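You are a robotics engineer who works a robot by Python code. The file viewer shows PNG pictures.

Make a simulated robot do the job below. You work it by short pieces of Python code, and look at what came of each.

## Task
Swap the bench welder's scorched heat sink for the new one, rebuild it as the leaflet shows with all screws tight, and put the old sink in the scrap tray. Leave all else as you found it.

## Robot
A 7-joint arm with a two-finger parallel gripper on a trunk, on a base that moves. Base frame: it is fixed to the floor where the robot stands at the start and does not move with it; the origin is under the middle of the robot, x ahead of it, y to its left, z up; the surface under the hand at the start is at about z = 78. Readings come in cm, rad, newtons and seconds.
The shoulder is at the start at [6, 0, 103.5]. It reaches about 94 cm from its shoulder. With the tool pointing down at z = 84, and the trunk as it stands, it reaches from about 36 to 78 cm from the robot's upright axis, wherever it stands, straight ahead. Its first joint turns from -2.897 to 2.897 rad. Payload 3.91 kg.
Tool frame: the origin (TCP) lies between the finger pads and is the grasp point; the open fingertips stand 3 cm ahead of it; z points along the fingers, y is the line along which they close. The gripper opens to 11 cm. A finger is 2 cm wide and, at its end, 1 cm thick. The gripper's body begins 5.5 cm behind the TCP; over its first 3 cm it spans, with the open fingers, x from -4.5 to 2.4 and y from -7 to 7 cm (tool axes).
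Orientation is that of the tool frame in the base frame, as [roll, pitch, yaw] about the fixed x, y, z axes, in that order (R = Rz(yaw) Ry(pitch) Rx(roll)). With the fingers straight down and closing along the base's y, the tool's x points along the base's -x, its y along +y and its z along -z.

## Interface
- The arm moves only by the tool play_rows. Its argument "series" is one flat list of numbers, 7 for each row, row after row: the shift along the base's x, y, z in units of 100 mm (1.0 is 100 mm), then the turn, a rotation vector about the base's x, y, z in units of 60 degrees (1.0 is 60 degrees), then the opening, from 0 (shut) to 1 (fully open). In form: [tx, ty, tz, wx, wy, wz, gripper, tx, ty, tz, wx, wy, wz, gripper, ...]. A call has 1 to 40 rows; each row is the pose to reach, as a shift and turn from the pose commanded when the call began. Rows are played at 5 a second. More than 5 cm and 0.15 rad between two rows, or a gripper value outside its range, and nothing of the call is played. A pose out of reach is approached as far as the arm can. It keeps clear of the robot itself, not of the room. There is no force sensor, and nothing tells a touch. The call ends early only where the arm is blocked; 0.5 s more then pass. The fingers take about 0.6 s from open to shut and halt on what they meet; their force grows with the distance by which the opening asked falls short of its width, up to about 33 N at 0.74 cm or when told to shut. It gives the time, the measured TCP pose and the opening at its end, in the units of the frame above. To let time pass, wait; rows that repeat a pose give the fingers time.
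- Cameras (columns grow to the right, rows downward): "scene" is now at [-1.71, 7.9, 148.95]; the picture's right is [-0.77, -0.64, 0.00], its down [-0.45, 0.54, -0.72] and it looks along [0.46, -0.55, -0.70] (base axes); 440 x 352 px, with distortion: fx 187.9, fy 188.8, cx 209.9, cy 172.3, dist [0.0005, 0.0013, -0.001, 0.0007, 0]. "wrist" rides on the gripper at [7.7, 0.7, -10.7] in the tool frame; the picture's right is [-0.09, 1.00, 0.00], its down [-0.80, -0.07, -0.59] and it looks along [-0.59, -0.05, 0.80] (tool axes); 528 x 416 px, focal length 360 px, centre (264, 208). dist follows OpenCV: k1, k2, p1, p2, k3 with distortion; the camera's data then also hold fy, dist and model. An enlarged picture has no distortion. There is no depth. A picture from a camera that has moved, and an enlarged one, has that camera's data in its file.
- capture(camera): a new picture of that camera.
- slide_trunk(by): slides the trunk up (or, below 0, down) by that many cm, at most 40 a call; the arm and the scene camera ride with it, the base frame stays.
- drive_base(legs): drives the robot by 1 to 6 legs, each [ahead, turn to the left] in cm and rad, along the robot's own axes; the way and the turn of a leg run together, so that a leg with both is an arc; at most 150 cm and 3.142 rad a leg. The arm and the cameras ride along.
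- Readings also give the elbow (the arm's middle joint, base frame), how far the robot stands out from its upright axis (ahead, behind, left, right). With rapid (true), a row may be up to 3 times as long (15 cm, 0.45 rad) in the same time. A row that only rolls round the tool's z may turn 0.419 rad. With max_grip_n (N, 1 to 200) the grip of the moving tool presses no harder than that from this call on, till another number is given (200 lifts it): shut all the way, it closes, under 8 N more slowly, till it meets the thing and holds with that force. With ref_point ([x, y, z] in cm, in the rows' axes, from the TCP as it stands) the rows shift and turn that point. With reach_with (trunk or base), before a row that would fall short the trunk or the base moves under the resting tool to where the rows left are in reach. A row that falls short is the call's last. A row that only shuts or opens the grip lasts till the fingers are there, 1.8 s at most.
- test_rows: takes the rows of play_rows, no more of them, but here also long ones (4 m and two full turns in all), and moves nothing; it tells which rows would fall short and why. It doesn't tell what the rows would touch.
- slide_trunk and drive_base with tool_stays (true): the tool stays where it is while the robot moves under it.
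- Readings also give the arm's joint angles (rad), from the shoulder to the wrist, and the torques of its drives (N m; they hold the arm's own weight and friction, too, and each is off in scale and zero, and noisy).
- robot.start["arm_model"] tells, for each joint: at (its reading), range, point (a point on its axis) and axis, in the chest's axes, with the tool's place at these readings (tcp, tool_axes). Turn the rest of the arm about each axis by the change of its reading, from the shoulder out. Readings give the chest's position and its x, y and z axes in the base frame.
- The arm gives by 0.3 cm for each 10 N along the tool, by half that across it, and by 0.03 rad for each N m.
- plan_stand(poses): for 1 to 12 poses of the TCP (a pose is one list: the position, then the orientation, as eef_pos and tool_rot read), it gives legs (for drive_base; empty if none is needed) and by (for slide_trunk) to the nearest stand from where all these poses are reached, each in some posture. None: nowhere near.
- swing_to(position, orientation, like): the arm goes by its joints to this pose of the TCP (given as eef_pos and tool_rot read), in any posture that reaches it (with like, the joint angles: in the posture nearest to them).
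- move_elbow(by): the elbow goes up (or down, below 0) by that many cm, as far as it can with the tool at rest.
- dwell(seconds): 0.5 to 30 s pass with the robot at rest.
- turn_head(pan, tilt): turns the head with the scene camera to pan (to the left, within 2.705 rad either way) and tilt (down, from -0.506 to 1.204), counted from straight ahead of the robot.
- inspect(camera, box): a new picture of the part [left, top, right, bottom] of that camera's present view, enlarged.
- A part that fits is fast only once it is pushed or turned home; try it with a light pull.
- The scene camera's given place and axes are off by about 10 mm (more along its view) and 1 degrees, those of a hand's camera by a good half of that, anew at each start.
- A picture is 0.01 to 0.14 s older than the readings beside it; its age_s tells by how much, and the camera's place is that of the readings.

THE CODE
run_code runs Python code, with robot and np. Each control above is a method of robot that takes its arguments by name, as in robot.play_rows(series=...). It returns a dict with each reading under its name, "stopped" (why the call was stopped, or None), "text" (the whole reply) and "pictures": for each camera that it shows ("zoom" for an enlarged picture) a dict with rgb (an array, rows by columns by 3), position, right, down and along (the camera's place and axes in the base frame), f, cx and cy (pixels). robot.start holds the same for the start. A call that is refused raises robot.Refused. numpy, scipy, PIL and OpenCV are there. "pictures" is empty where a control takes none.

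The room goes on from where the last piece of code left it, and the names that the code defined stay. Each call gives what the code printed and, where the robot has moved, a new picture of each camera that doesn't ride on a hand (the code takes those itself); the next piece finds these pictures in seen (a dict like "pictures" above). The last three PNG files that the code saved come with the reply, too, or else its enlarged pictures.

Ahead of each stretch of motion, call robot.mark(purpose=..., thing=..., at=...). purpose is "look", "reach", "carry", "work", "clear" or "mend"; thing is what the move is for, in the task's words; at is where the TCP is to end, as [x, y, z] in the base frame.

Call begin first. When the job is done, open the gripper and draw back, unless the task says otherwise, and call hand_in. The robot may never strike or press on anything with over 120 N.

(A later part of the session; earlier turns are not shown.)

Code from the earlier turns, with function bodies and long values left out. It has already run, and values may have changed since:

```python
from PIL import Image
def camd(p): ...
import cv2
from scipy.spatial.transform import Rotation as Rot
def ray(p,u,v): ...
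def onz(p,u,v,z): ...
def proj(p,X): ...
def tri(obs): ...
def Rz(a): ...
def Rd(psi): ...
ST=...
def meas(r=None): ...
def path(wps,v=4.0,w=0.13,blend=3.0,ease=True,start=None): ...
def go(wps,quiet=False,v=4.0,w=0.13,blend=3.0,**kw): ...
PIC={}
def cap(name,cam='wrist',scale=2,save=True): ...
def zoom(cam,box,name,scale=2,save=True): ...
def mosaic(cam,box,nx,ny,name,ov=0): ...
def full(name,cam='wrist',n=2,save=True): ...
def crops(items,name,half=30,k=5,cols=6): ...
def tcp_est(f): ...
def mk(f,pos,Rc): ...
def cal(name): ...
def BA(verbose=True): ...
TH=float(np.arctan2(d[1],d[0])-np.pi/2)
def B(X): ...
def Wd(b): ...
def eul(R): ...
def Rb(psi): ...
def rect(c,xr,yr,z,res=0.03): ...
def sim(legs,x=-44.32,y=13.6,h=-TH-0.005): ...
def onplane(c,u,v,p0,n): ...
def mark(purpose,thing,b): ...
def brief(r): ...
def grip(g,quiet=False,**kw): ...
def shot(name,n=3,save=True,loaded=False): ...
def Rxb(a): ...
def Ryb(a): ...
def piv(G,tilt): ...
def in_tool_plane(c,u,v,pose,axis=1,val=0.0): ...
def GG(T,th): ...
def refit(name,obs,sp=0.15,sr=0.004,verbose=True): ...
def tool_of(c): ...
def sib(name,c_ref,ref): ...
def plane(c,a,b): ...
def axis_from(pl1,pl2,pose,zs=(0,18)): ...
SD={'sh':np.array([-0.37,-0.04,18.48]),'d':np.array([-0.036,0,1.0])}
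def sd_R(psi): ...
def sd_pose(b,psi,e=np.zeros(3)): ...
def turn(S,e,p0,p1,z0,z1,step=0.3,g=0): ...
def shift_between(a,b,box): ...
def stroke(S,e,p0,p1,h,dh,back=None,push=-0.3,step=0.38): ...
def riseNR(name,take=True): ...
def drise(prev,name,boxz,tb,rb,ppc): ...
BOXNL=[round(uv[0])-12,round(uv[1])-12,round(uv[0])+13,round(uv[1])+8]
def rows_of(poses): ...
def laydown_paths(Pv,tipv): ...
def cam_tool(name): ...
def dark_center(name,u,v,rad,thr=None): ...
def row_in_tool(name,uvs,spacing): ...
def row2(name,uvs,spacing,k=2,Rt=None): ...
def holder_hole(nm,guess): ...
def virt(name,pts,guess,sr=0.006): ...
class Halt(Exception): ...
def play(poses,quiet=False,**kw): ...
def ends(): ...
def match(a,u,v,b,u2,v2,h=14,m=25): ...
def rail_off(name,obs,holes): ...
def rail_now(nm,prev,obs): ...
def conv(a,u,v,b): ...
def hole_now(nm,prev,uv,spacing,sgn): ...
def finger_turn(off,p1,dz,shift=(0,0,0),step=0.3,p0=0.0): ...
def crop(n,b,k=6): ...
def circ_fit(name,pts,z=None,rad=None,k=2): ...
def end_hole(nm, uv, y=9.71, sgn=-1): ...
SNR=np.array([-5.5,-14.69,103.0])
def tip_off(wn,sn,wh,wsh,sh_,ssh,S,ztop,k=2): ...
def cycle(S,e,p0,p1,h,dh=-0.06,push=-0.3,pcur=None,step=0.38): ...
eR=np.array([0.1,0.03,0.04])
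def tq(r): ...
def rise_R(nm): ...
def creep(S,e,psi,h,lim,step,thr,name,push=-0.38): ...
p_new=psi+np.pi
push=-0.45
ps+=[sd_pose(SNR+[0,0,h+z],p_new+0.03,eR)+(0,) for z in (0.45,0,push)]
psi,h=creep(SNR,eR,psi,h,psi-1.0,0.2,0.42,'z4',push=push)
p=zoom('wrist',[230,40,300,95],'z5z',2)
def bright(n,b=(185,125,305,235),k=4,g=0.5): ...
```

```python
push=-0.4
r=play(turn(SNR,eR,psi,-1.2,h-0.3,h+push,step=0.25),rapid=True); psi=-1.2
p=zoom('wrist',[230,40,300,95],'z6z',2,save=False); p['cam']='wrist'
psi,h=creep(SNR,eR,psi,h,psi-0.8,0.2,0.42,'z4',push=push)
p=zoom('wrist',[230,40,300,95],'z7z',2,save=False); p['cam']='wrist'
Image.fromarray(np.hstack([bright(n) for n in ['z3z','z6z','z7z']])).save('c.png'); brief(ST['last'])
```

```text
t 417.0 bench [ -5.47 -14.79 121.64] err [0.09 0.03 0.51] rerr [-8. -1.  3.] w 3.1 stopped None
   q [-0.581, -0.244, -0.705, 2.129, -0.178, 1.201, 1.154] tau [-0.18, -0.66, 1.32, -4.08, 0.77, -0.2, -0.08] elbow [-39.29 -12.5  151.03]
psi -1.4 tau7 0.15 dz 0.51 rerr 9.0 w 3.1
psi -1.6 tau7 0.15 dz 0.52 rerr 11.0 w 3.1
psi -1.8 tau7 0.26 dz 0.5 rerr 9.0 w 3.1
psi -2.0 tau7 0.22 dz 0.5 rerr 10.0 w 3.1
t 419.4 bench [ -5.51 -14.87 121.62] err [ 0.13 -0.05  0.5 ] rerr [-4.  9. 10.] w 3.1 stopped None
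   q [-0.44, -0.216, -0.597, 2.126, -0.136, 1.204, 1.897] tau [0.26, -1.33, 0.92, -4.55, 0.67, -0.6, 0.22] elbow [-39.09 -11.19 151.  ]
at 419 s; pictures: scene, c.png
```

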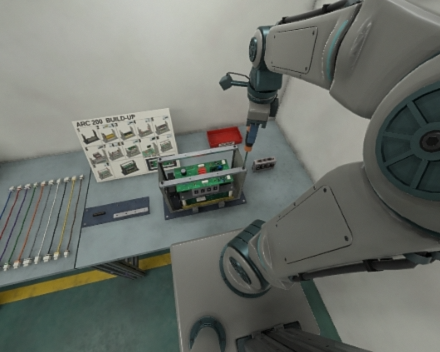

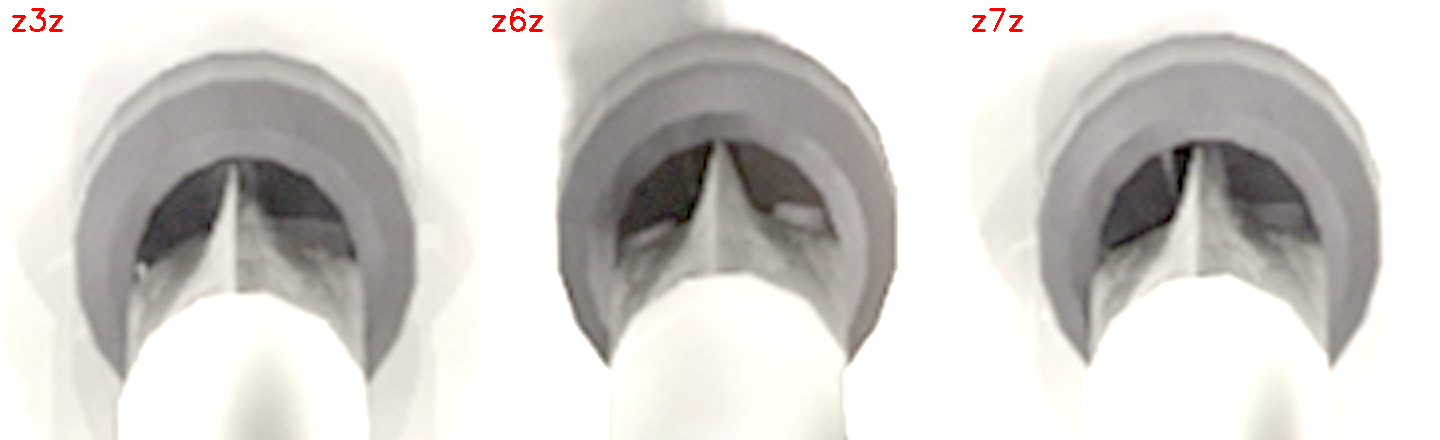

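```python
psi,h=creep(SNR,eR,psi,h,-2.82,0.2,0.5,'z4',push=push)
p=zoom('wrist',[230,40,300,95],'z8z',2,save=False); p['cam']='wrist'
Image.fromarray(np.hstack([bright(n) for n in ['z3z','z7z','z8z']])).save('c.png'); brief(ST['last']); rise_R('z8s'); shot('z8',n=2,save=False); print(match('z2',515,358,'z8',515,358,h=30,m=30))
```

```text
psi -2.2 tau7 0.21 dz 0.44 rerr 12.0 w 3.1
psi -2.4 tau7 0.29 dz 0.45 rerr 15.0 w 3.1
psi -2.6 tau7 0.31 dz 0.48 rerr 13.0 w 3.1
psi -2.8 tau7 0.32 dz 0.47 rerr 14.0 w 3.1
t 421.5 bench [ -5.79 -14.73 121.58] err [-0.09  0.03  0.47] rerr [-3.  4. 14.] w 3.1 stopped None
   q [-0.288, -0.202, -0.466, 2.131, -0.103, 1.197, 2.656] tau [0.42, -1.95, 0.72, -5.18, 0.62, -0.72, 0.32] elbow [-38.9   -9.81 151.5 ]
z8s rise -0.005
(514.5, 358.5, 0.96)
at 422 s; pictures: scene, c.png, z8s.png
```

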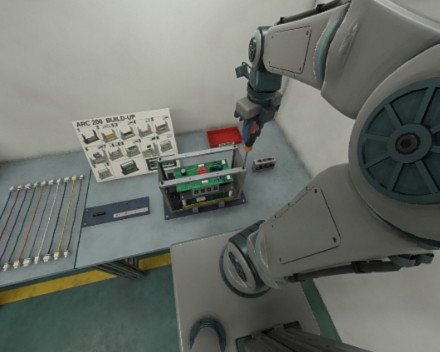

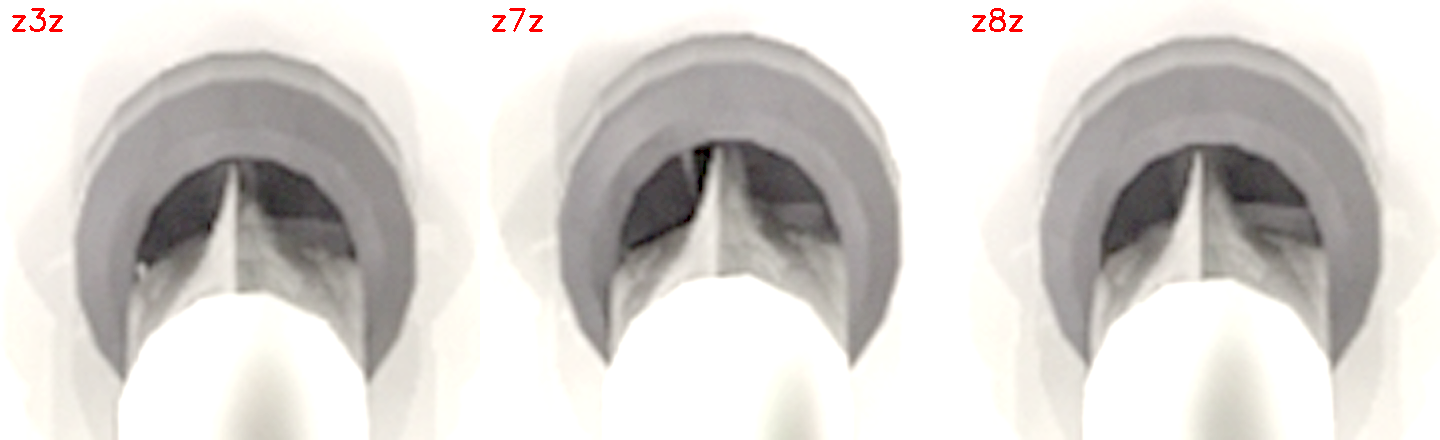

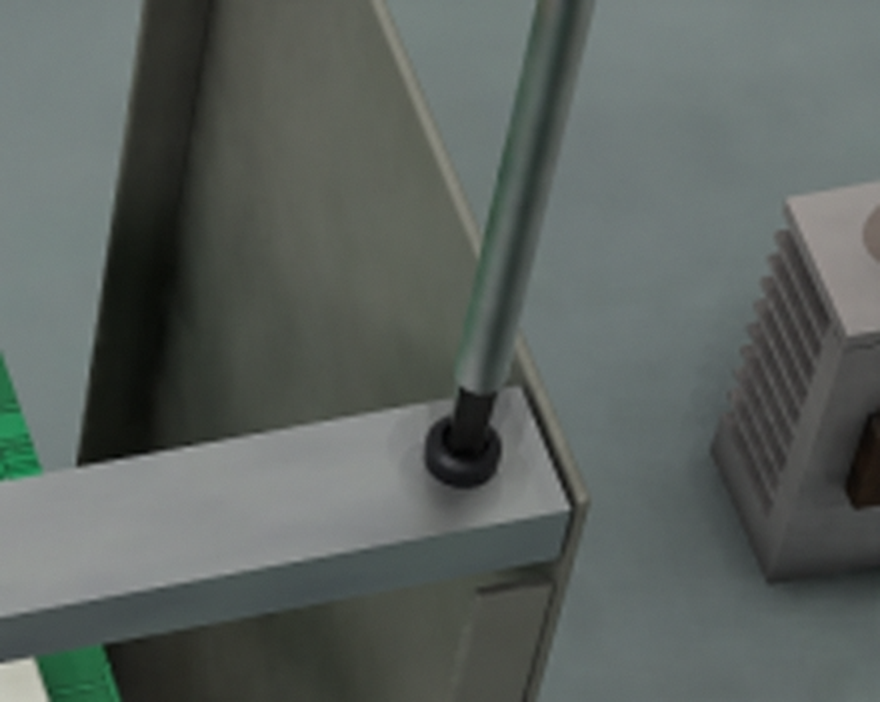

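```python
def psi_of(R): x=Rz(TH).T@R[:,0]; return float(np.arctan2(-x[1],-x[0]))
for n in ['g5z','g6z','g7z','g8z','g9z']:
    p,R=tcp_est(PIC[n]); print(n,B(p),round(psi_of(R),2),[k for k in PIC[n].keys()] if n=='g5z' else '')
# finer head height: contour of the head's lower edge against the flange, for all scene zooms of this screw
def rise2(nm,ref='s10'):
    out=[]
    for hb in [(210,229,256,248),(212,226,254,250)]:
        a=shift_between(PIC[ref]['rgb'],PIC[nm]['rgb'],tuple(np.array(hb)+[0,-2,0,-2]))
        for rb in [(234,286,282,318),(287,233,305,273)]:
            b=shift_between(PIC[ref]['rgb'],PIC[nm]['rgb'],rb); out.append(-(a[0][1]-b[0][1])/25.2)
    return np.round(out,3),round(np.mean(out),3)
for n in ['s9','s11','s12','s13','y9s2','y9s3','z0s','z1s','z2s','z5s','z8s']: print(n,rise2(n))
for n in ['t0','t1','t2','t3','t4','t5','t6','t7']:
    try:
        a=shift_between(PIC['t0']['rgb'],PIC[n]['rgb'],(208,222,256,242)); b=shift_between(PIC['t0']['rgb'],PIC[n]['rgb'],(175,240,215,290)); print(n,round(-(a[0][1]-b[0][1])/23.5,3),a[1],b[1])
    except Exception as e: print(n,e)
Image.fromarray(PIC['leaf6']['rgb']).resize((PIC['leaf6']['rgb'].shape[1],PIC['leaf6']['rgb'].shape[0])).save('c.png')
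```

```text
g5z [ -5.67 -14.49 122.39] -1.57 ['position', 'right', 'down', 'along', 'f', 'cx', 'cy', 'age_s', 'rgb']
g6z [ -5.56 -15.01 121.41] -1.17 
g7z [ -5.87 -14.74 121.46] 2.63 
g8z [ -5.81 -14.89 122.92] -2.46 
g9z [ -5.65  14.32 122.91] -1.62 
s9 (array([0.01, 0.01, 0.01, 0.01]), np.float64(0.01))
s11 (array([0.04, 0.04, 0.04, 0.04]), np.float64(0.037))
s12 (array([0.04, 0.06, 0.04, 0.06]), np.float64(0.05))
s13 (array([0.24, 0.25, 0.25, 0.26]), np.float64(0.25))
y9s2 (array([0.13, 0.16, 0.13, 0.16]), np.float64(0.146))
y9s3 (array([0.09, 0.11, 0.09, 0.11]), np.float64(0.102))
z0s (array([0.06, 0.07, 0.06, 0.07]), np.float64(0.064))
z1s (array([0.03, 0.04, 0.03, 0.05]), np.float64(0.037))
z2s (array([0.01, 0.01, 0.01, 0.01]), np.float64(0.007))
z5s (array([0.01, 0.03, 0.01, 0.02]), np.float64(0.015))
z8s (array([-0.01,  0.01, -0.01,  0.01]), np.float64(0.005))
t0 -0.0 1.0 1.0
t1 0.032 0.993 0.999
t2 0.085 0.984 0.997
t3 0.17 0.987 0.999
t4 0.223 0.986 0.998
t5 0.266 0.981 0.998
t6 0.271 0.965 0.998
t7 0.346 0.947 0.997
at 422 s; pictures: c.png
```

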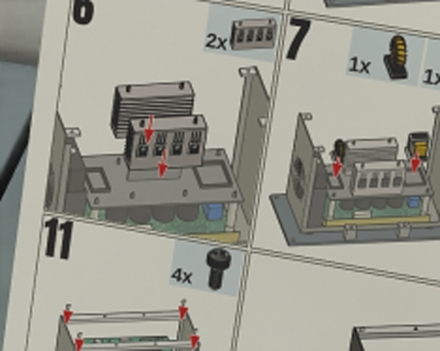

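```python
SD['sh']=np.array([0.155,-0.015,18.55]); print(h)
def rebite(S,e,psi,p_new,h,push=-0.25):
    ps=[sd_pose(S+[0,0,h+0.15],psi+0.08,e)+(0,),sd_pose(S+[0,0,h+0.9],psi+0.15,e)+(0,)]+turn(S,e,psi+0.15,p_new,h+1.0,h+1.0,step=0.42)
    ps+=[sd_pose(S+[0,0,h+z],p_new,e)+(0,) for z in (0.5,0.1,push)]
    return play(ps,rapid=True)
p_new=psi+0.15+1.5*np.pi
r=rebite(SNR,eR,psi,p_new,h); psi=p_new
p=zoom('wrist',[230,40,300,95],'z9z',2,save=False); p['cam']='wrist'
Image.fromarray(np.hstack([bright(n) for n in ['z8z','z9z']])).save('c.png')
```

```text
-0.0006676122288449661
t 425.4 bench [ -5.64 -14.36 121.55] err [0.02 0.21 0.29] rerr [-2.  1. -5.] w 3.1 stopped None
   q [-1.447, -0.799, -1.044, 2.129, -0.67, 1.51, -1.435] tau [0.6, 8.91, 4.7, -4.75, -0.18, -0.11, 0.0] elbow [-35.39 -33.28 141.32]
at 425 s; pictures: scene, c.png
```

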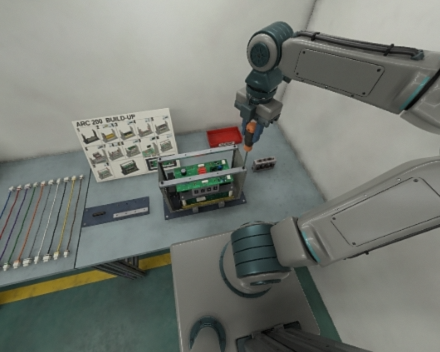

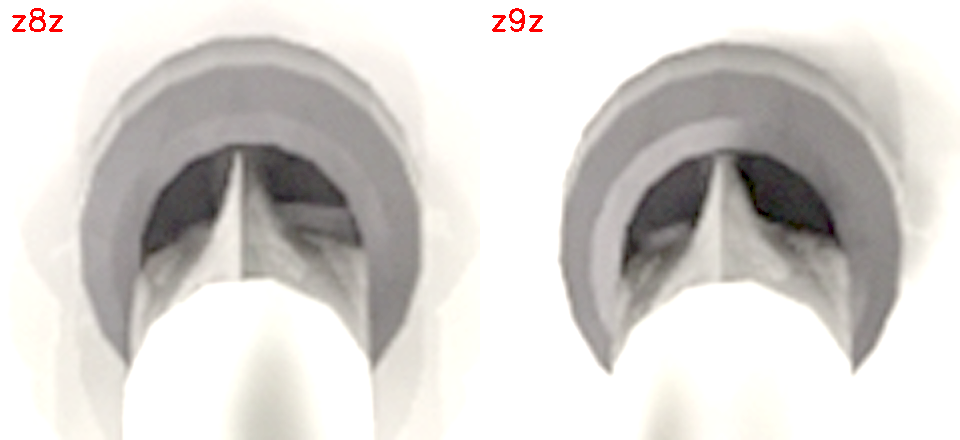

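```python
def snug(S,e,psi,h,lim,step,thr,push=-0.5,w0=3.1):
    log=[]
    while psi-step>=lim-1e-6:
        n=int(np.ceil(step/0.2))
        r=play([sd_pose(S+[0,0,h+push],psi-step*k/n,e)+(0,) for k in range(1,n+1)],rapid=True,quiet=True); psi-=step
        p,R=meas(r); t=tq(r)+0.04; dz=p[2]-ST['p'][2]; log.append(t)
        print('psi',round(psi,2),'tau',round(t,2),'dz',round(dz,2),'rerr',np.round(Rot.from_matrix(R@ST['R'].T).as_rotvec()[2]*1000),'w',r['gripper_width'])
        if t>thr or dz>-push+0.28 or abs(r['gripper_width']-w0)>0.06 or (len(log)>1 and t<max(log)-0.17): break
    return psi
psi=snug(SNR,eR,psi,h,psi-2.4,0.3,0.62)
p=zoom('wrist',[230,40,300,95],'a0z',2,save=False); p['cam']='wrist'
Image.fromarray(np.hstack([bright(n) for n in ['z8z','z9z','a0z']])).save('c.png'); brief(ST['last']); rise_R('a0s'); shot('a0',n=2,save=False); print(match('z2',515,358,'a0',515,358,h=30,m=30))
```

```text
psi 1.76 tau 0.42 dz 0.46 rerr 17.0 w 3.1
psi 1.46 tau 0.48 dz 0.46 rerr 18.0 w 3.1
psi 1.16 tau 0.54 dz 0.59 rerr 18.0 w 3.1
psi 0.86 tau 0.5 dz 0.47 rerr 17.0 w 3.1
psi 0.56 tau 1.17 dz 0.44 rerr 35.0 w 3.24
t 430.2 bench [ -5.33 -14.49 121.45] err [0.12 0.17 0.44] rerr [-6. -1. 35.] w 3.24 stopped None
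   q [-1.086, -0.435, -1.018, 2.128, -0.389, 1.276, -0.367] tau [1.85, 3.14, 1.32, -4.2, 0.24, -0.05, 1.13] elbow [-39.16 -21.17 148.82]
a0s rise -0.01
(501.5, 357.75, 0.78)
at 430 s; pictures: scene, c.png, a0s.png
```

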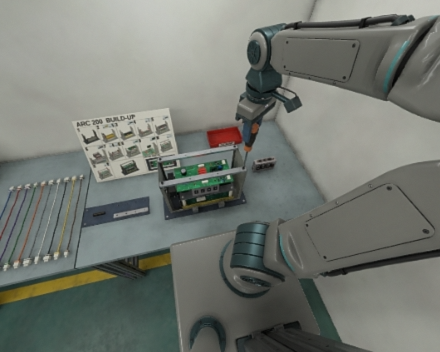

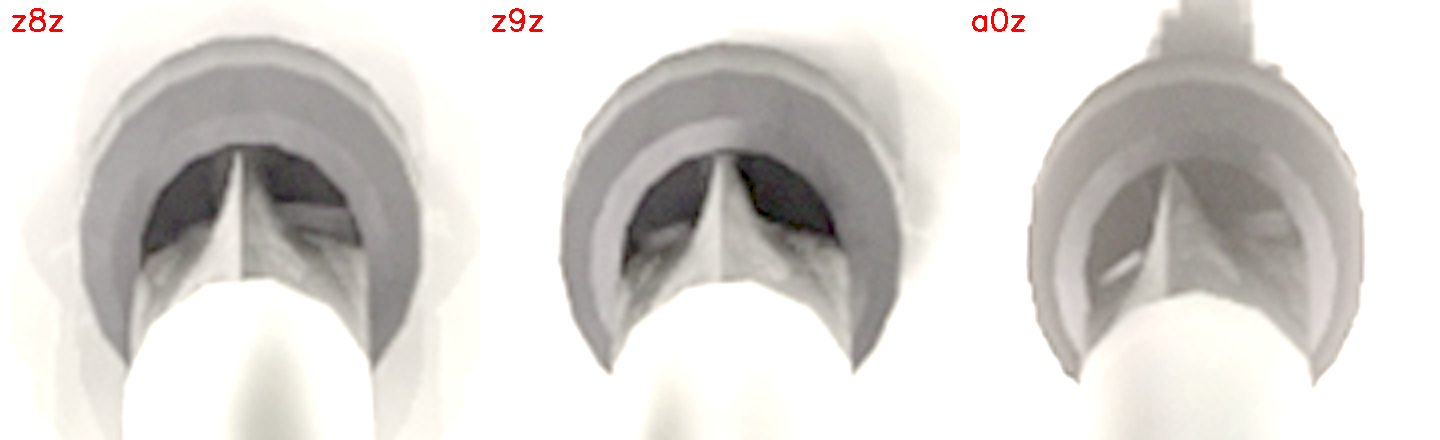

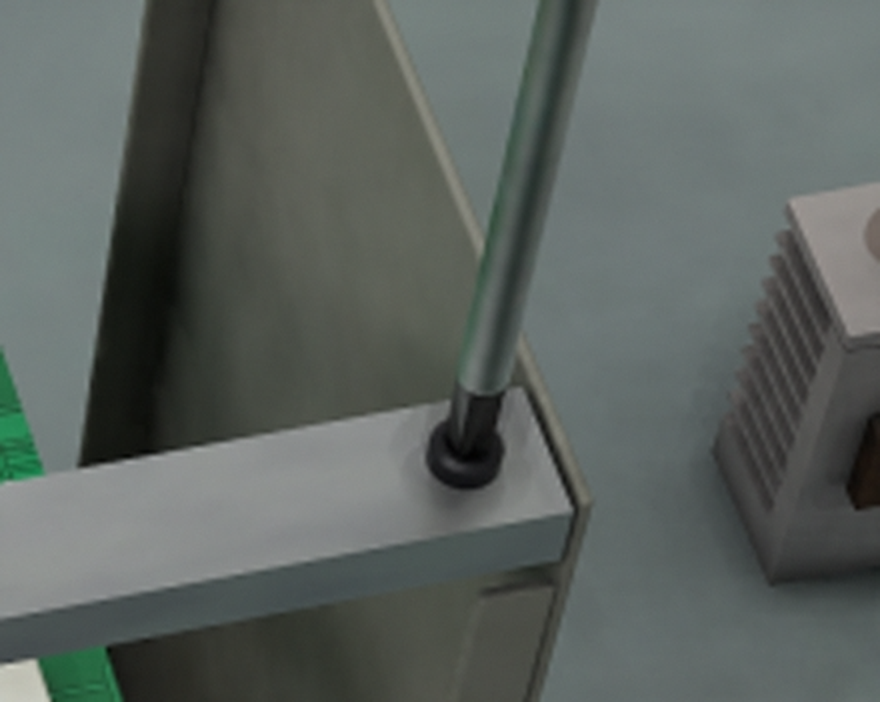

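```python
im=PIC['i6z']['rgb']; print(im.shape, psi_of(tcp_est(PIC['i6z'])[1]))
a=np.clip((im/255./0.45)**0.5,0,1); Image.fromarray((a*255).astype(np.uint8)).resize((1056,832),Image.LANCZOS).save('c.png')
```

```text
(416, 528, 3) -2.099770852192884
at 430 s; pictures: c.png
```

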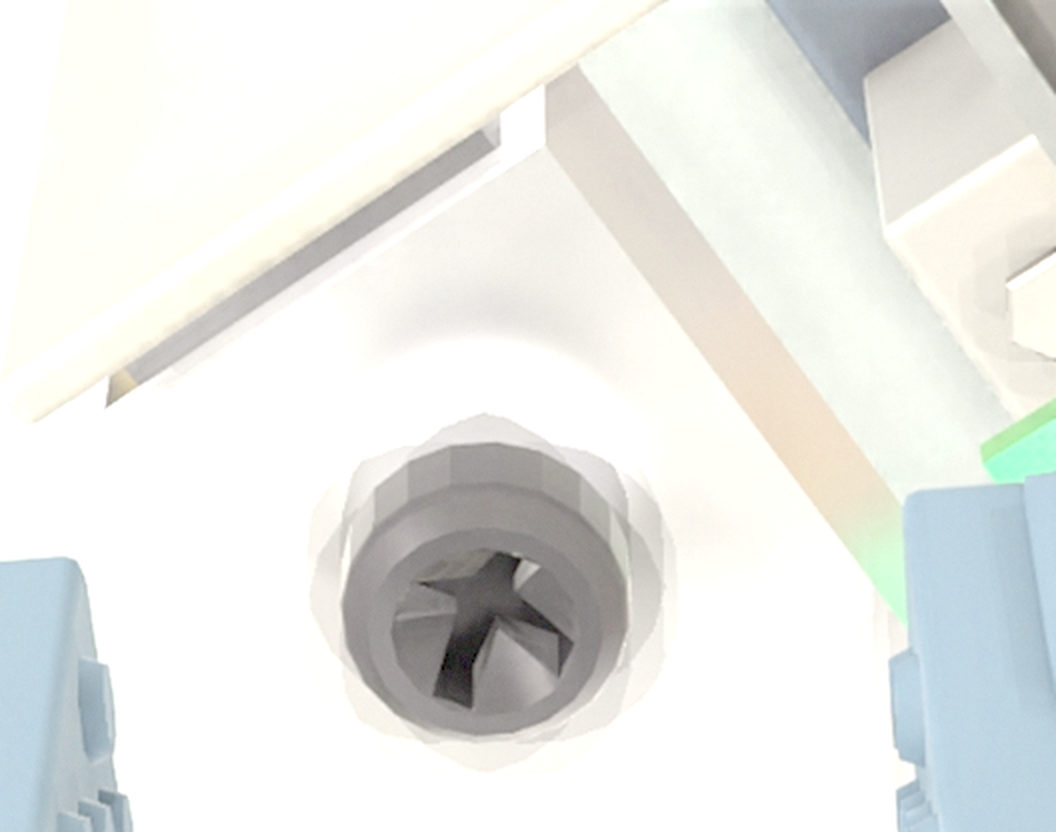

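```python
c=cal('i6z'); P=[B(onz(c,u/2,v/2,103.39)) for u,v in [(453,703),(510,555),(566,660),(400,600)]]
a1=np.arctan2(*(P[1]-P[0])[1::-1]); a2=np.arctan2(*(P[3]-P[2])[1::-1]); print(a1%(np.pi/2),a2%(np.pi/2))
aL=(a1%(np.pi/2)+a2%(np.pi/2))/2+np.pi/2; print('start psi',aL)
SNL=np.array([-5.5,14.69,103.0]); eL=np.array([0.12,0.05,0.04])
def sd_travel(S0,e0,psi0,h0,S1,e1,psi1,h1,hi=2.0,n=None,unwind=0.3):
    ps=[sd_pose(S0+[0,0,h0-0.25],psi0+unwind,e0)+(0,),sd_pose(S0+[0,0,h0+0.3],psi0+unwind,e0)+(0,),sd_pose(S0+[0,0,h0+1.3],psi0+unwind,e0)+(0,)]
    a=S0+[0,0,h0+1.3]-e0; b=S1+[0,0,h1]-e1; pa=psi0+unwind
    n=n or int(np.ceil(max(np.linalg.norm(b-a)/3.8,abs(psi1-pa)/0.3)))+2
    for k in range(1,n+1):
        t=k/n; e_=2.0/n; D=1-e_; x=(t*t/(2*e_) if t<e_ else (D-(1-t)**2/(2*e_) if t>1-e_ else t-e_/2))/D
        ps.append(sd_pose(a+(b-a)*x+[0,0,hi*np.sin(np.pi*x)**0.6 if k<n else 0],pa+(psi1-pa)*x)+(0,))
    return ps
mark('carry','screwdriver to the left rail screw',[-5.5,14.69,122.9])
ps=sd_travel(SNR,eR,psi,h,SNL,eL,aL,1.2,hi=1.5)
print(len(ps),robot.test_rows(series=rows_of(ps))['text'][:200])
r=play(ps,rapid=True); psi=aL
p=zoom('wrist',[230,40,300,95],'a1z',2); p['cam']='wrist'
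p=zoom('scene',BOXNL,'a1s',2); p['cam']='scene'
```

```text
0.6196852071369262 0.5680500858871573
start psi 2.164663973306938
13 every row is in reach
t 433.2 bench [ -5.64  14.75 122.95] err [ 0.05 -0.03  0.24] rerr [-4.  1. -1.] w 3.24 stopped None
   q [-1.967, -0.101, -1.262, 1.937, -0.105, 1.241, -1.421] tau [0.43, -0.95, 1.09, -8.57, 0.06, 0.13, -0.05] elbow [-31.01  -8.11 151.53]
at 433 s; pictures: scene, a1z.png, a1s.png
```

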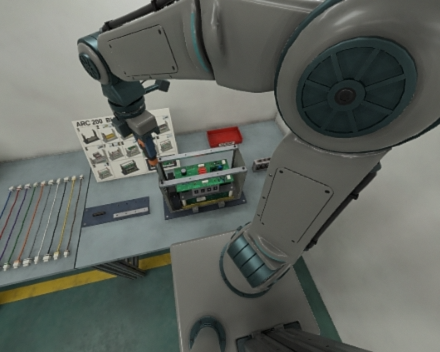

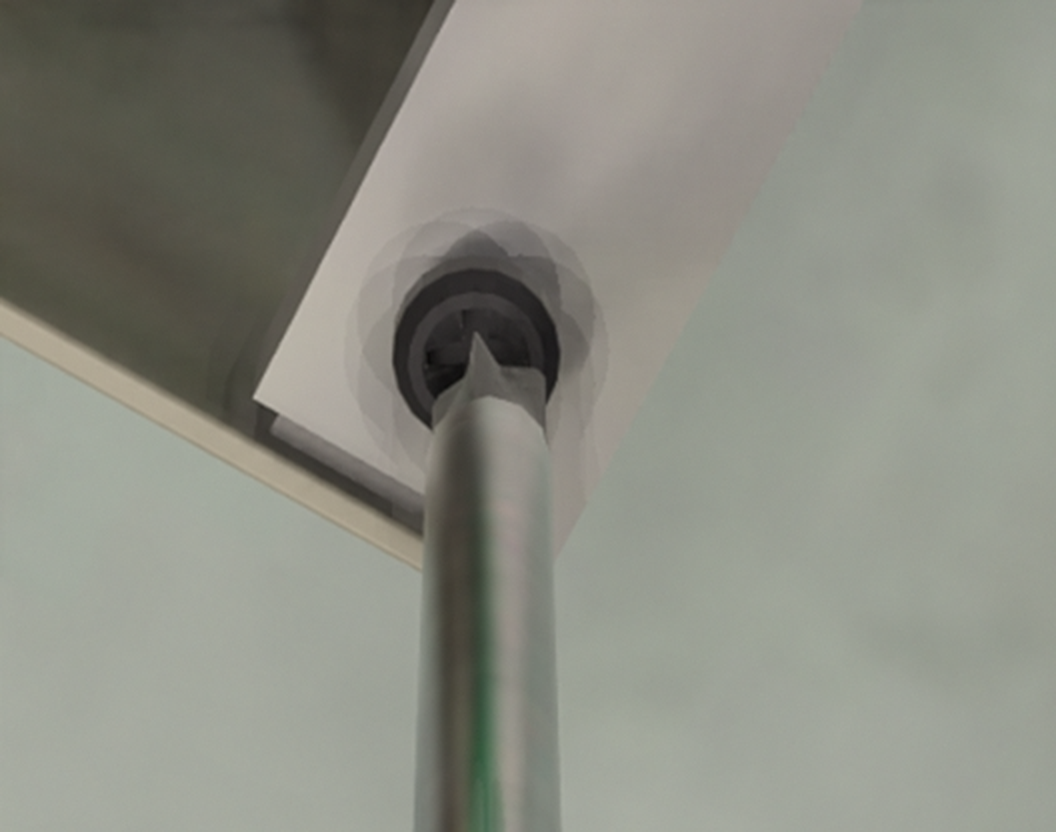

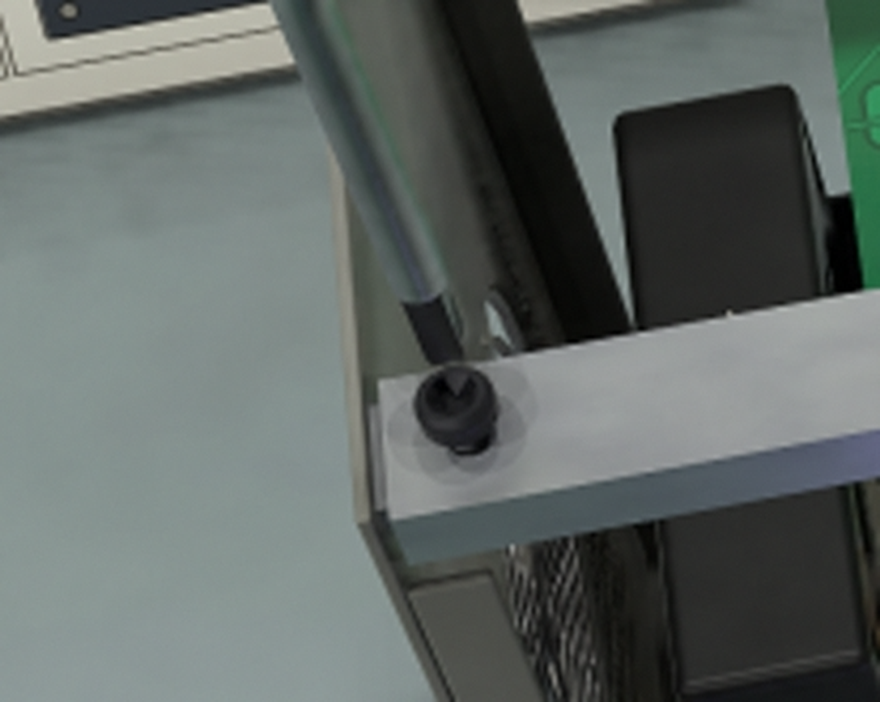

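```python
e_=tip_off('a1z','a1s',(477,357),(489,388),(454,393),(446,347),SNL,103.39)
print(np.round(onz(cam_tool('a1z'),489/2,388/2,18.55),3))
```

```text
shoulder - head [-0.01 -0.11  0.94] res [ 0.2 -0.2 -0.3  0. ]
e [ 0.11 -0.06  0.17]
[ 0.12 -0.04 18.55]
at 433 s; pictures: none, as the robot has not moved
```

```python
SD['sh']=np.array([0.125,-0.035,18.55]); eL=np.array([0.11,-0.07,0.08]); h=0.39
mark('work','left rail screw, tighten',[-5.5,14.69,121.7])
def rise_L(nm,save=True):
    p=zoom('scene',BOXNL,nm,2,save=save); p['cam']='scene'
    a=shift_between(PIC['t0']['rgb'],PIC[nm]['rgb'],(208,215,256,242)); b=shift_between(PIC['t0']['rgb'],PIC[nm]['rgb'],(190,283,255,320)); d=-(a[0][1]-b[0][1])/23.5; print(nm,'rise',round(d,3),a,b); return d
rise_L('a2s',False)
r=play(stroke(SNL,eL,1.98,-1.75,h,-0.047,push=-0.3),rapid=True); h-=0.047; tot=3.73
rise_L('a3s')
p=zoom('wrist',[230,40,300,95],'a3z',2,save=False); p['cam']='wrist'
Image.fromarray(np.hstack([bright(n) for n in ['a1z','a3z']])).save('c.png')
```

```text
a2s rise 0.207 (array([-1.5 , -6.62]), 0.91) (array([ 0.25, -1.75]), 0.991)
t 436.4 bench [ -5.58  14.58 121.94] err [ 0.06 -0.05  0.43] rerr [-5.  4. -2.] w 3.24 stopped None
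   q [-1.669, -0.04, -1.018, 1.963, -0.042, 1.204, 2.421] tau [-0.3, -2.67, 0.94, -6.07, 0.65, -0.64, -0.07] elbow [-32.55  -6.33 151.51]
a3s rise 0.234 (array([-6.  , -7.12]), 0.937) (array([-3.88, -1.62]), 0.99)
at 436 s; pictures: scene, a3s.png, c.png
```

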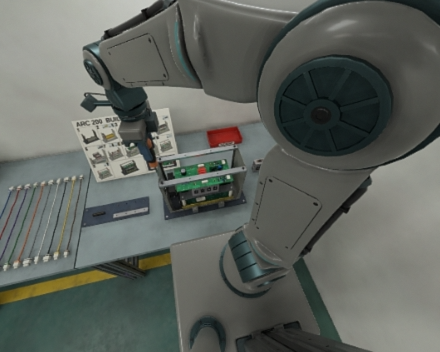

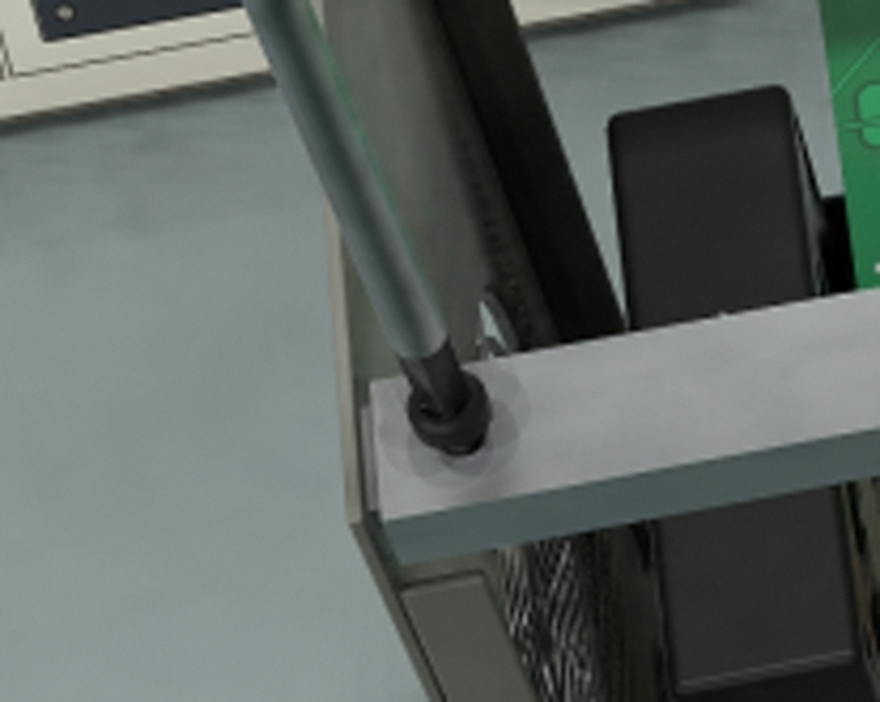

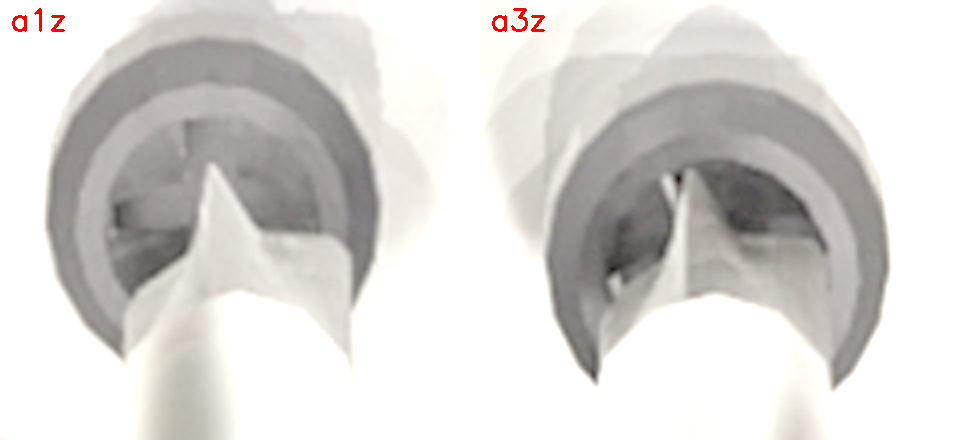

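```python
eL=np.array([0.11,0.0,0.08]); PA,PB=2.96,-1.75
r=play(cycle(SNL,eL,PA+0.05,PB,h,pcur=PB),rapid=True); h-=0.06; tot+=4.71
rise_L('a4s')
p=zoom('wrist',[230,40,300,95],'a4z',2,save=False); p['cam']='wrist'
Image.fromarray(np.hstack([bright(n) for n in ['y8z','a3z','a4z']])).save('c.png')
```

```text
t 443.1 bench [ -5.47  14.5  121.78] err [ 0.17 -0.07  0.33] rerr [-3.  6.  2.] w 3.24 stopped None
   q [-1.634, -0.038, -0.988, 1.965, -0.038, 1.204, 2.409] tau [-0.22, -2.69, 0.94, -6.25, 0.21, -0.42, 0.01] elbow [-32.56  -6.21 151.53]
a4s rise 0.202 (array([-4.25, -6.38]), 0.96) (array([-2.25, -1.62]), 0.991)
at 443 s; pictures: scene, a4s.png, c.png
```

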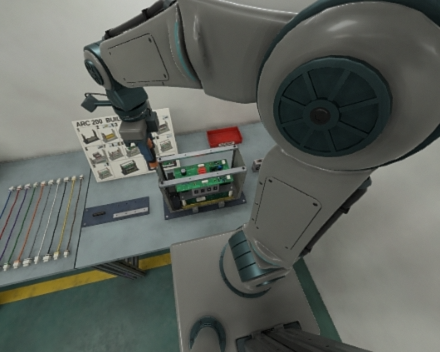

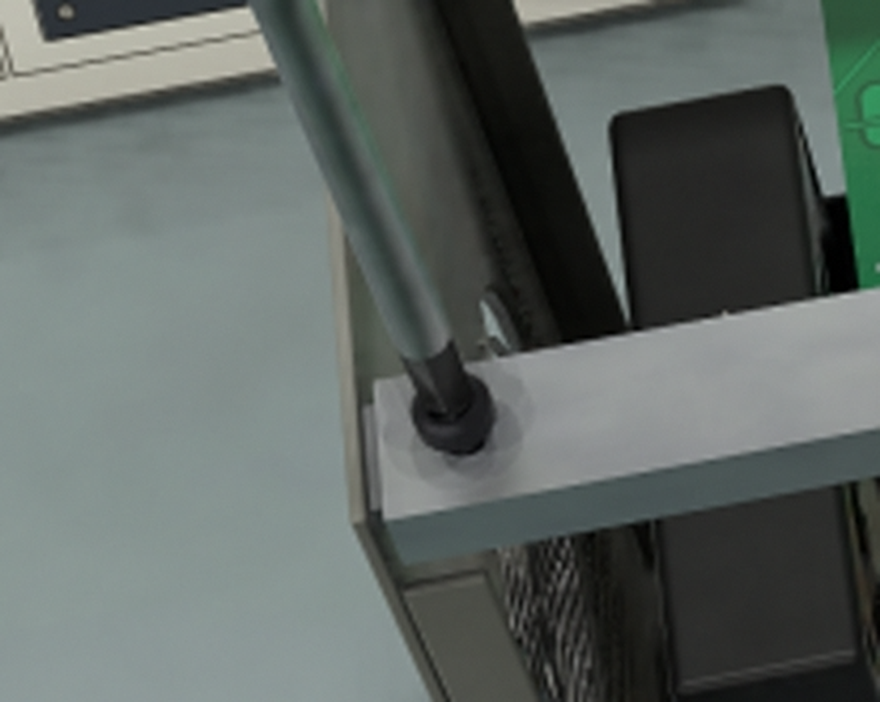

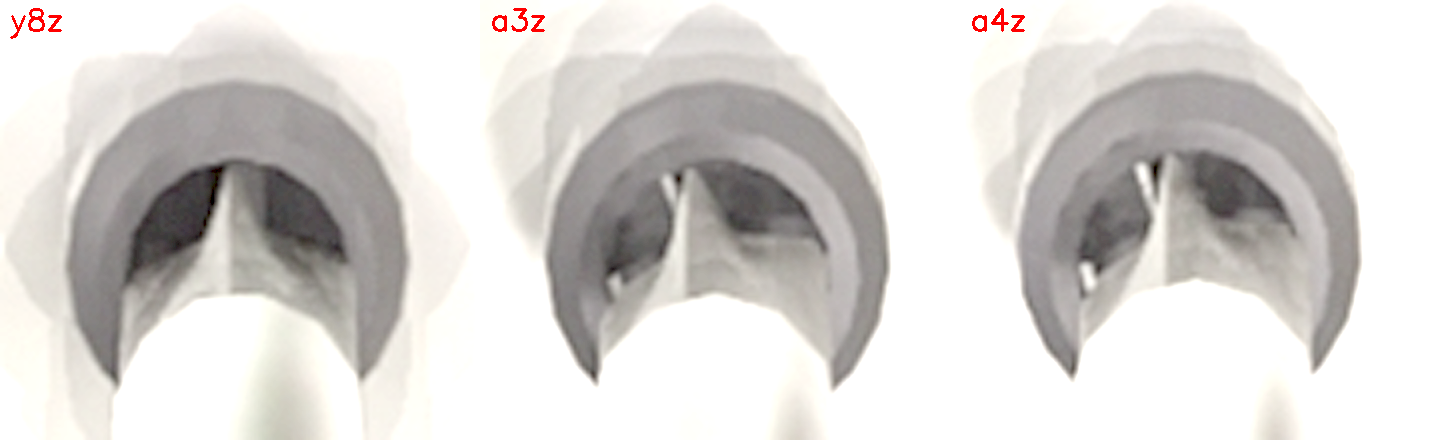

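```python
SD['sh']=np.array([0.15,-0.035,18.55]); eL=np.array([0.11,-0.02,0.08]); last=0.202
for i in range(4):
    r=play(cycle(SNL,eL,PA+0.05,PB,h,pcur=PB),rapid=True); h-=0.06; tot+=4.71
    d=rise_L('a5s%d'%i,save=(i==3))
    if tq(r)>0.07 or last-d<0.01: break
    last=d
print(tot,h)
p=zoom('wrist',[230,40,300,95],'a5z',2); p['cam']='wrist'
Image.fromarray(np.hstack([crop(n,(170,170,290,300),3) for n in ['a1s','a4s','a5s%d'%i,'t0']])).save('c.png')
```

```text
t 449.9 bench [ -5.59  14.49 121.68] err [ 0.05 -0.07  0.29] rerr [-2. -2.  3.] w 3.24 stopped None
   q [-1.648, -0.045, -0.995, 1.969, -0.047, 1.197, 2.419] tau [0.13, -3.35, 0.82, -5.64, 0.22, -0.67, -0.08] elbow [-32.34  -6.43 151.59]
a5s0 rise 0.191 (array([-4.  , -7.25]), 0.976) (array([-2.38, -2.75]), 0.988)
t 456.6 bench [ -5.6   14.5  121.63] err [ 0.03 -0.06  0.3 ] rerr [-7.  1. -3.] w 3.24 stopped None
   q [-1.705, -0.044, -1.052, 1.969, -0.047, 1.199, 2.423] tau [0.07, -3.14, 0.88, -5.61, 0.22, -0.65, -0.08] elbow [-32.06  -6.43 151.7 ]
a5s1 rise 0.133 (array([-3.25, -4.75]), 0.984) (array([-2.  , -1.62]), 0.991)
t 463.3 bench [ -5.57  14.66 121.91] err [0.07 0.1  0.64] rerr [-9.  6.  3.] w 3.23 stopped None
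   q [-1.766, -0.044, -1.112, 1.96, -0.047, 1.211, 2.423] tau [0.03, -1.8, 0.97, -4.03, 0.38, -0.72, -0.12] elbow [-32.27  -6.39 151.63]
a5s2 rise 0.085 (array([-3.12, -5.  ]), 0.975) (array([-2.25, -3.  ]), 0.988)
t 470.1 bench [ -5.58  14.46 121.78] err [ 0.06 -0.11  0.57] rerr [-2.  3.  5.] w 3.23 stopped None
   q [-1.749, -0.052, -1.091, 1.967, -0.052, 1.203, 2.424] tau [0.33, -1.47, 0.37, -4.23, 0.18, -0.61, -0.05] elbow [-31.88  -6.66 151.4 ]
a5s3 rise 0.016 (array([-4.12, -3.88]), 0.966) (array([-3.12, -3.5 ]), 0.988)
27.28 0.04300000000000004
at 470 s; pictures: scene, a5s3.png, a5z.png, c.png
```

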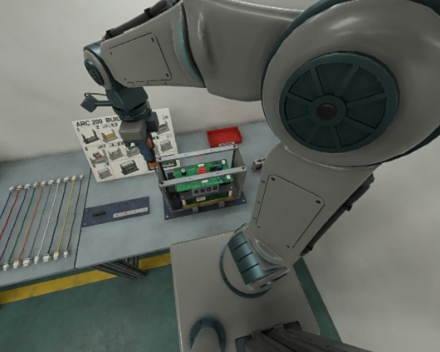

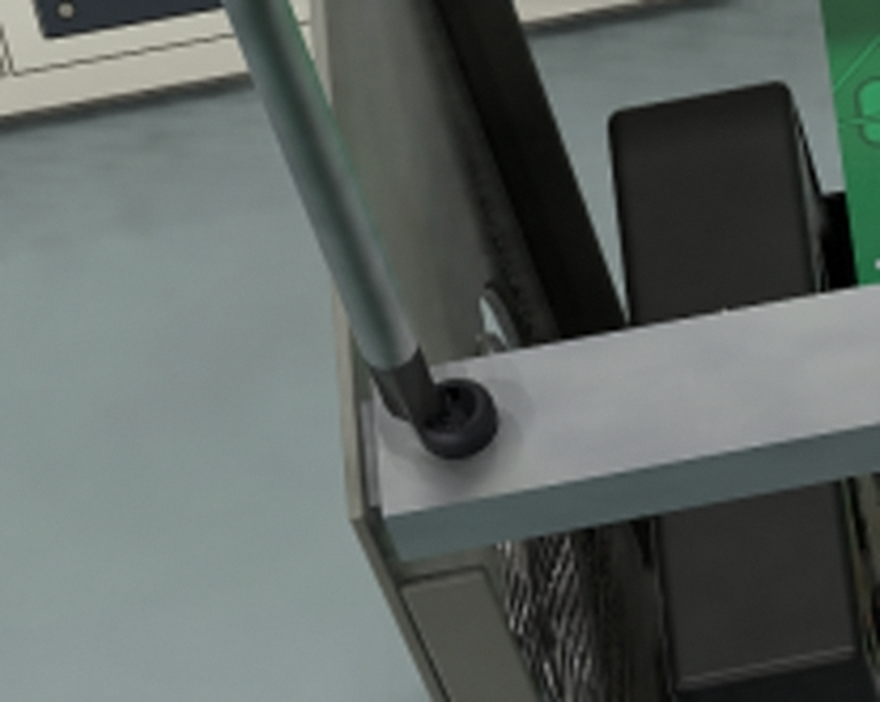

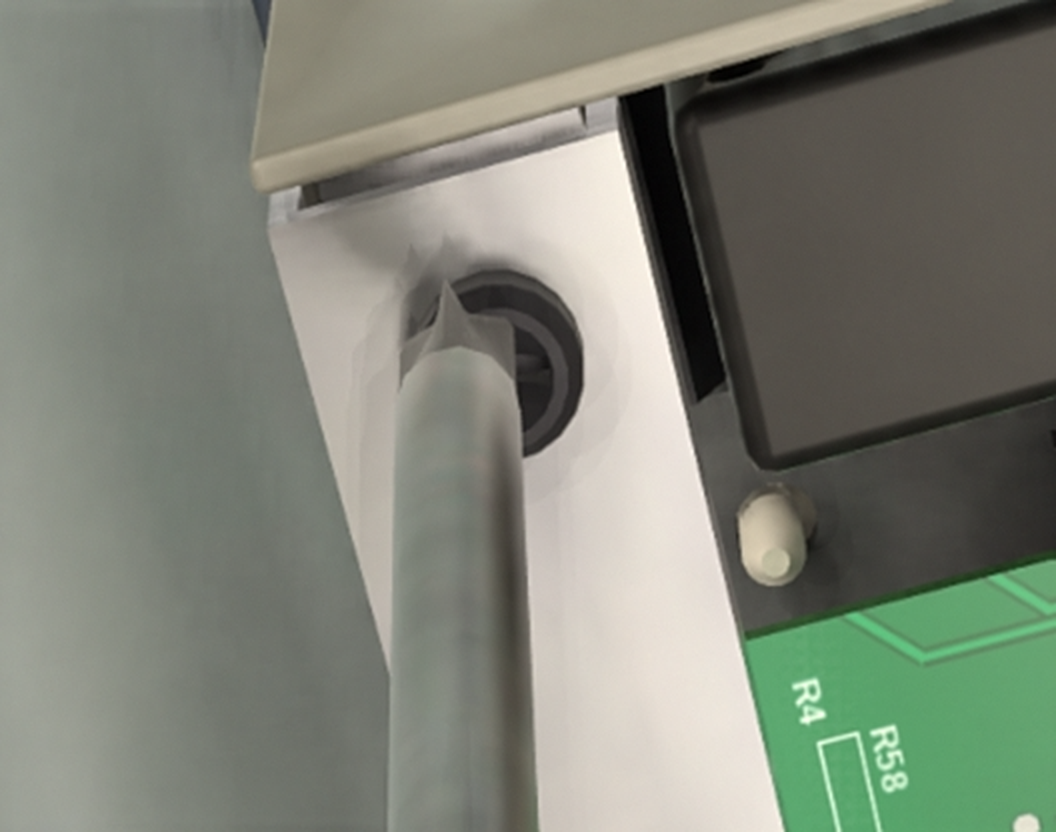

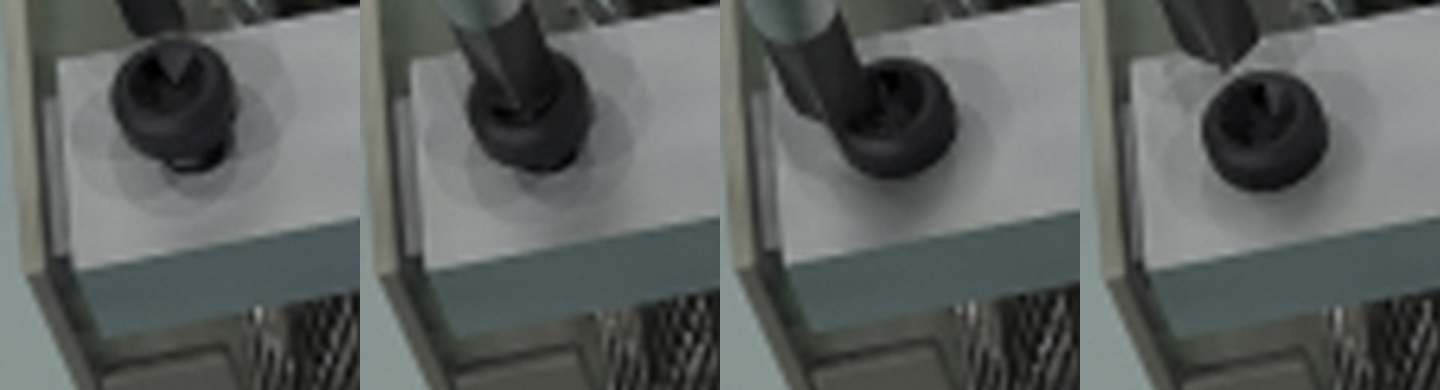

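```python
mark('mend','left rail screw, seat the tip anew',[-5.5,14.69,122.4])
h=0.02
ps=[sd_pose(SNL+[0,0,h+0.3],PB,eL)+(0,),sd_pose(SNL+[0,0,h+0.9],PB,eL)+(0,)]+turn(SNL,eL,PB,2.9,h+1.0,h+1.0,step=0.42)
r=play(ps,rapid=True); psi=2.9
p=zoom('wrist',[230,40,300,95],'a6z',2); p['cam']='wrist'
rise_L('a6s'); shot('a6',n=2,save=False); print(match('z2',515,358,'a6',505,358,h=30,m=30))
Image.fromarray(np.hstack([bright(n,b=(170,105,290,225)) for n in ['a1z','a6z']])).save('c.png')
```

```text
t 473.5 bench [ -5.75  14.81 122.51] err [0.   0.06 0.02] rerr [-1. -4. -1.] w 3.23 stopped None
   q [-2.566, -0.913, -1.15, 1.953, -0.812, 1.646, -1.346] tau [0.05, 12.19, 7.19, -5.77, -0.16, -0.04, -0.01] elbow [ -9.   -19.93 137.91]
a6s rise 0.032 (array([-1.  , -3.12]), 0.991) (array([-0.75, -2.38]), 0.989)
(504.75, 359.75, 0.85)
at 473 s; pictures: scene, a6z.png, a6s.png, c.png
```

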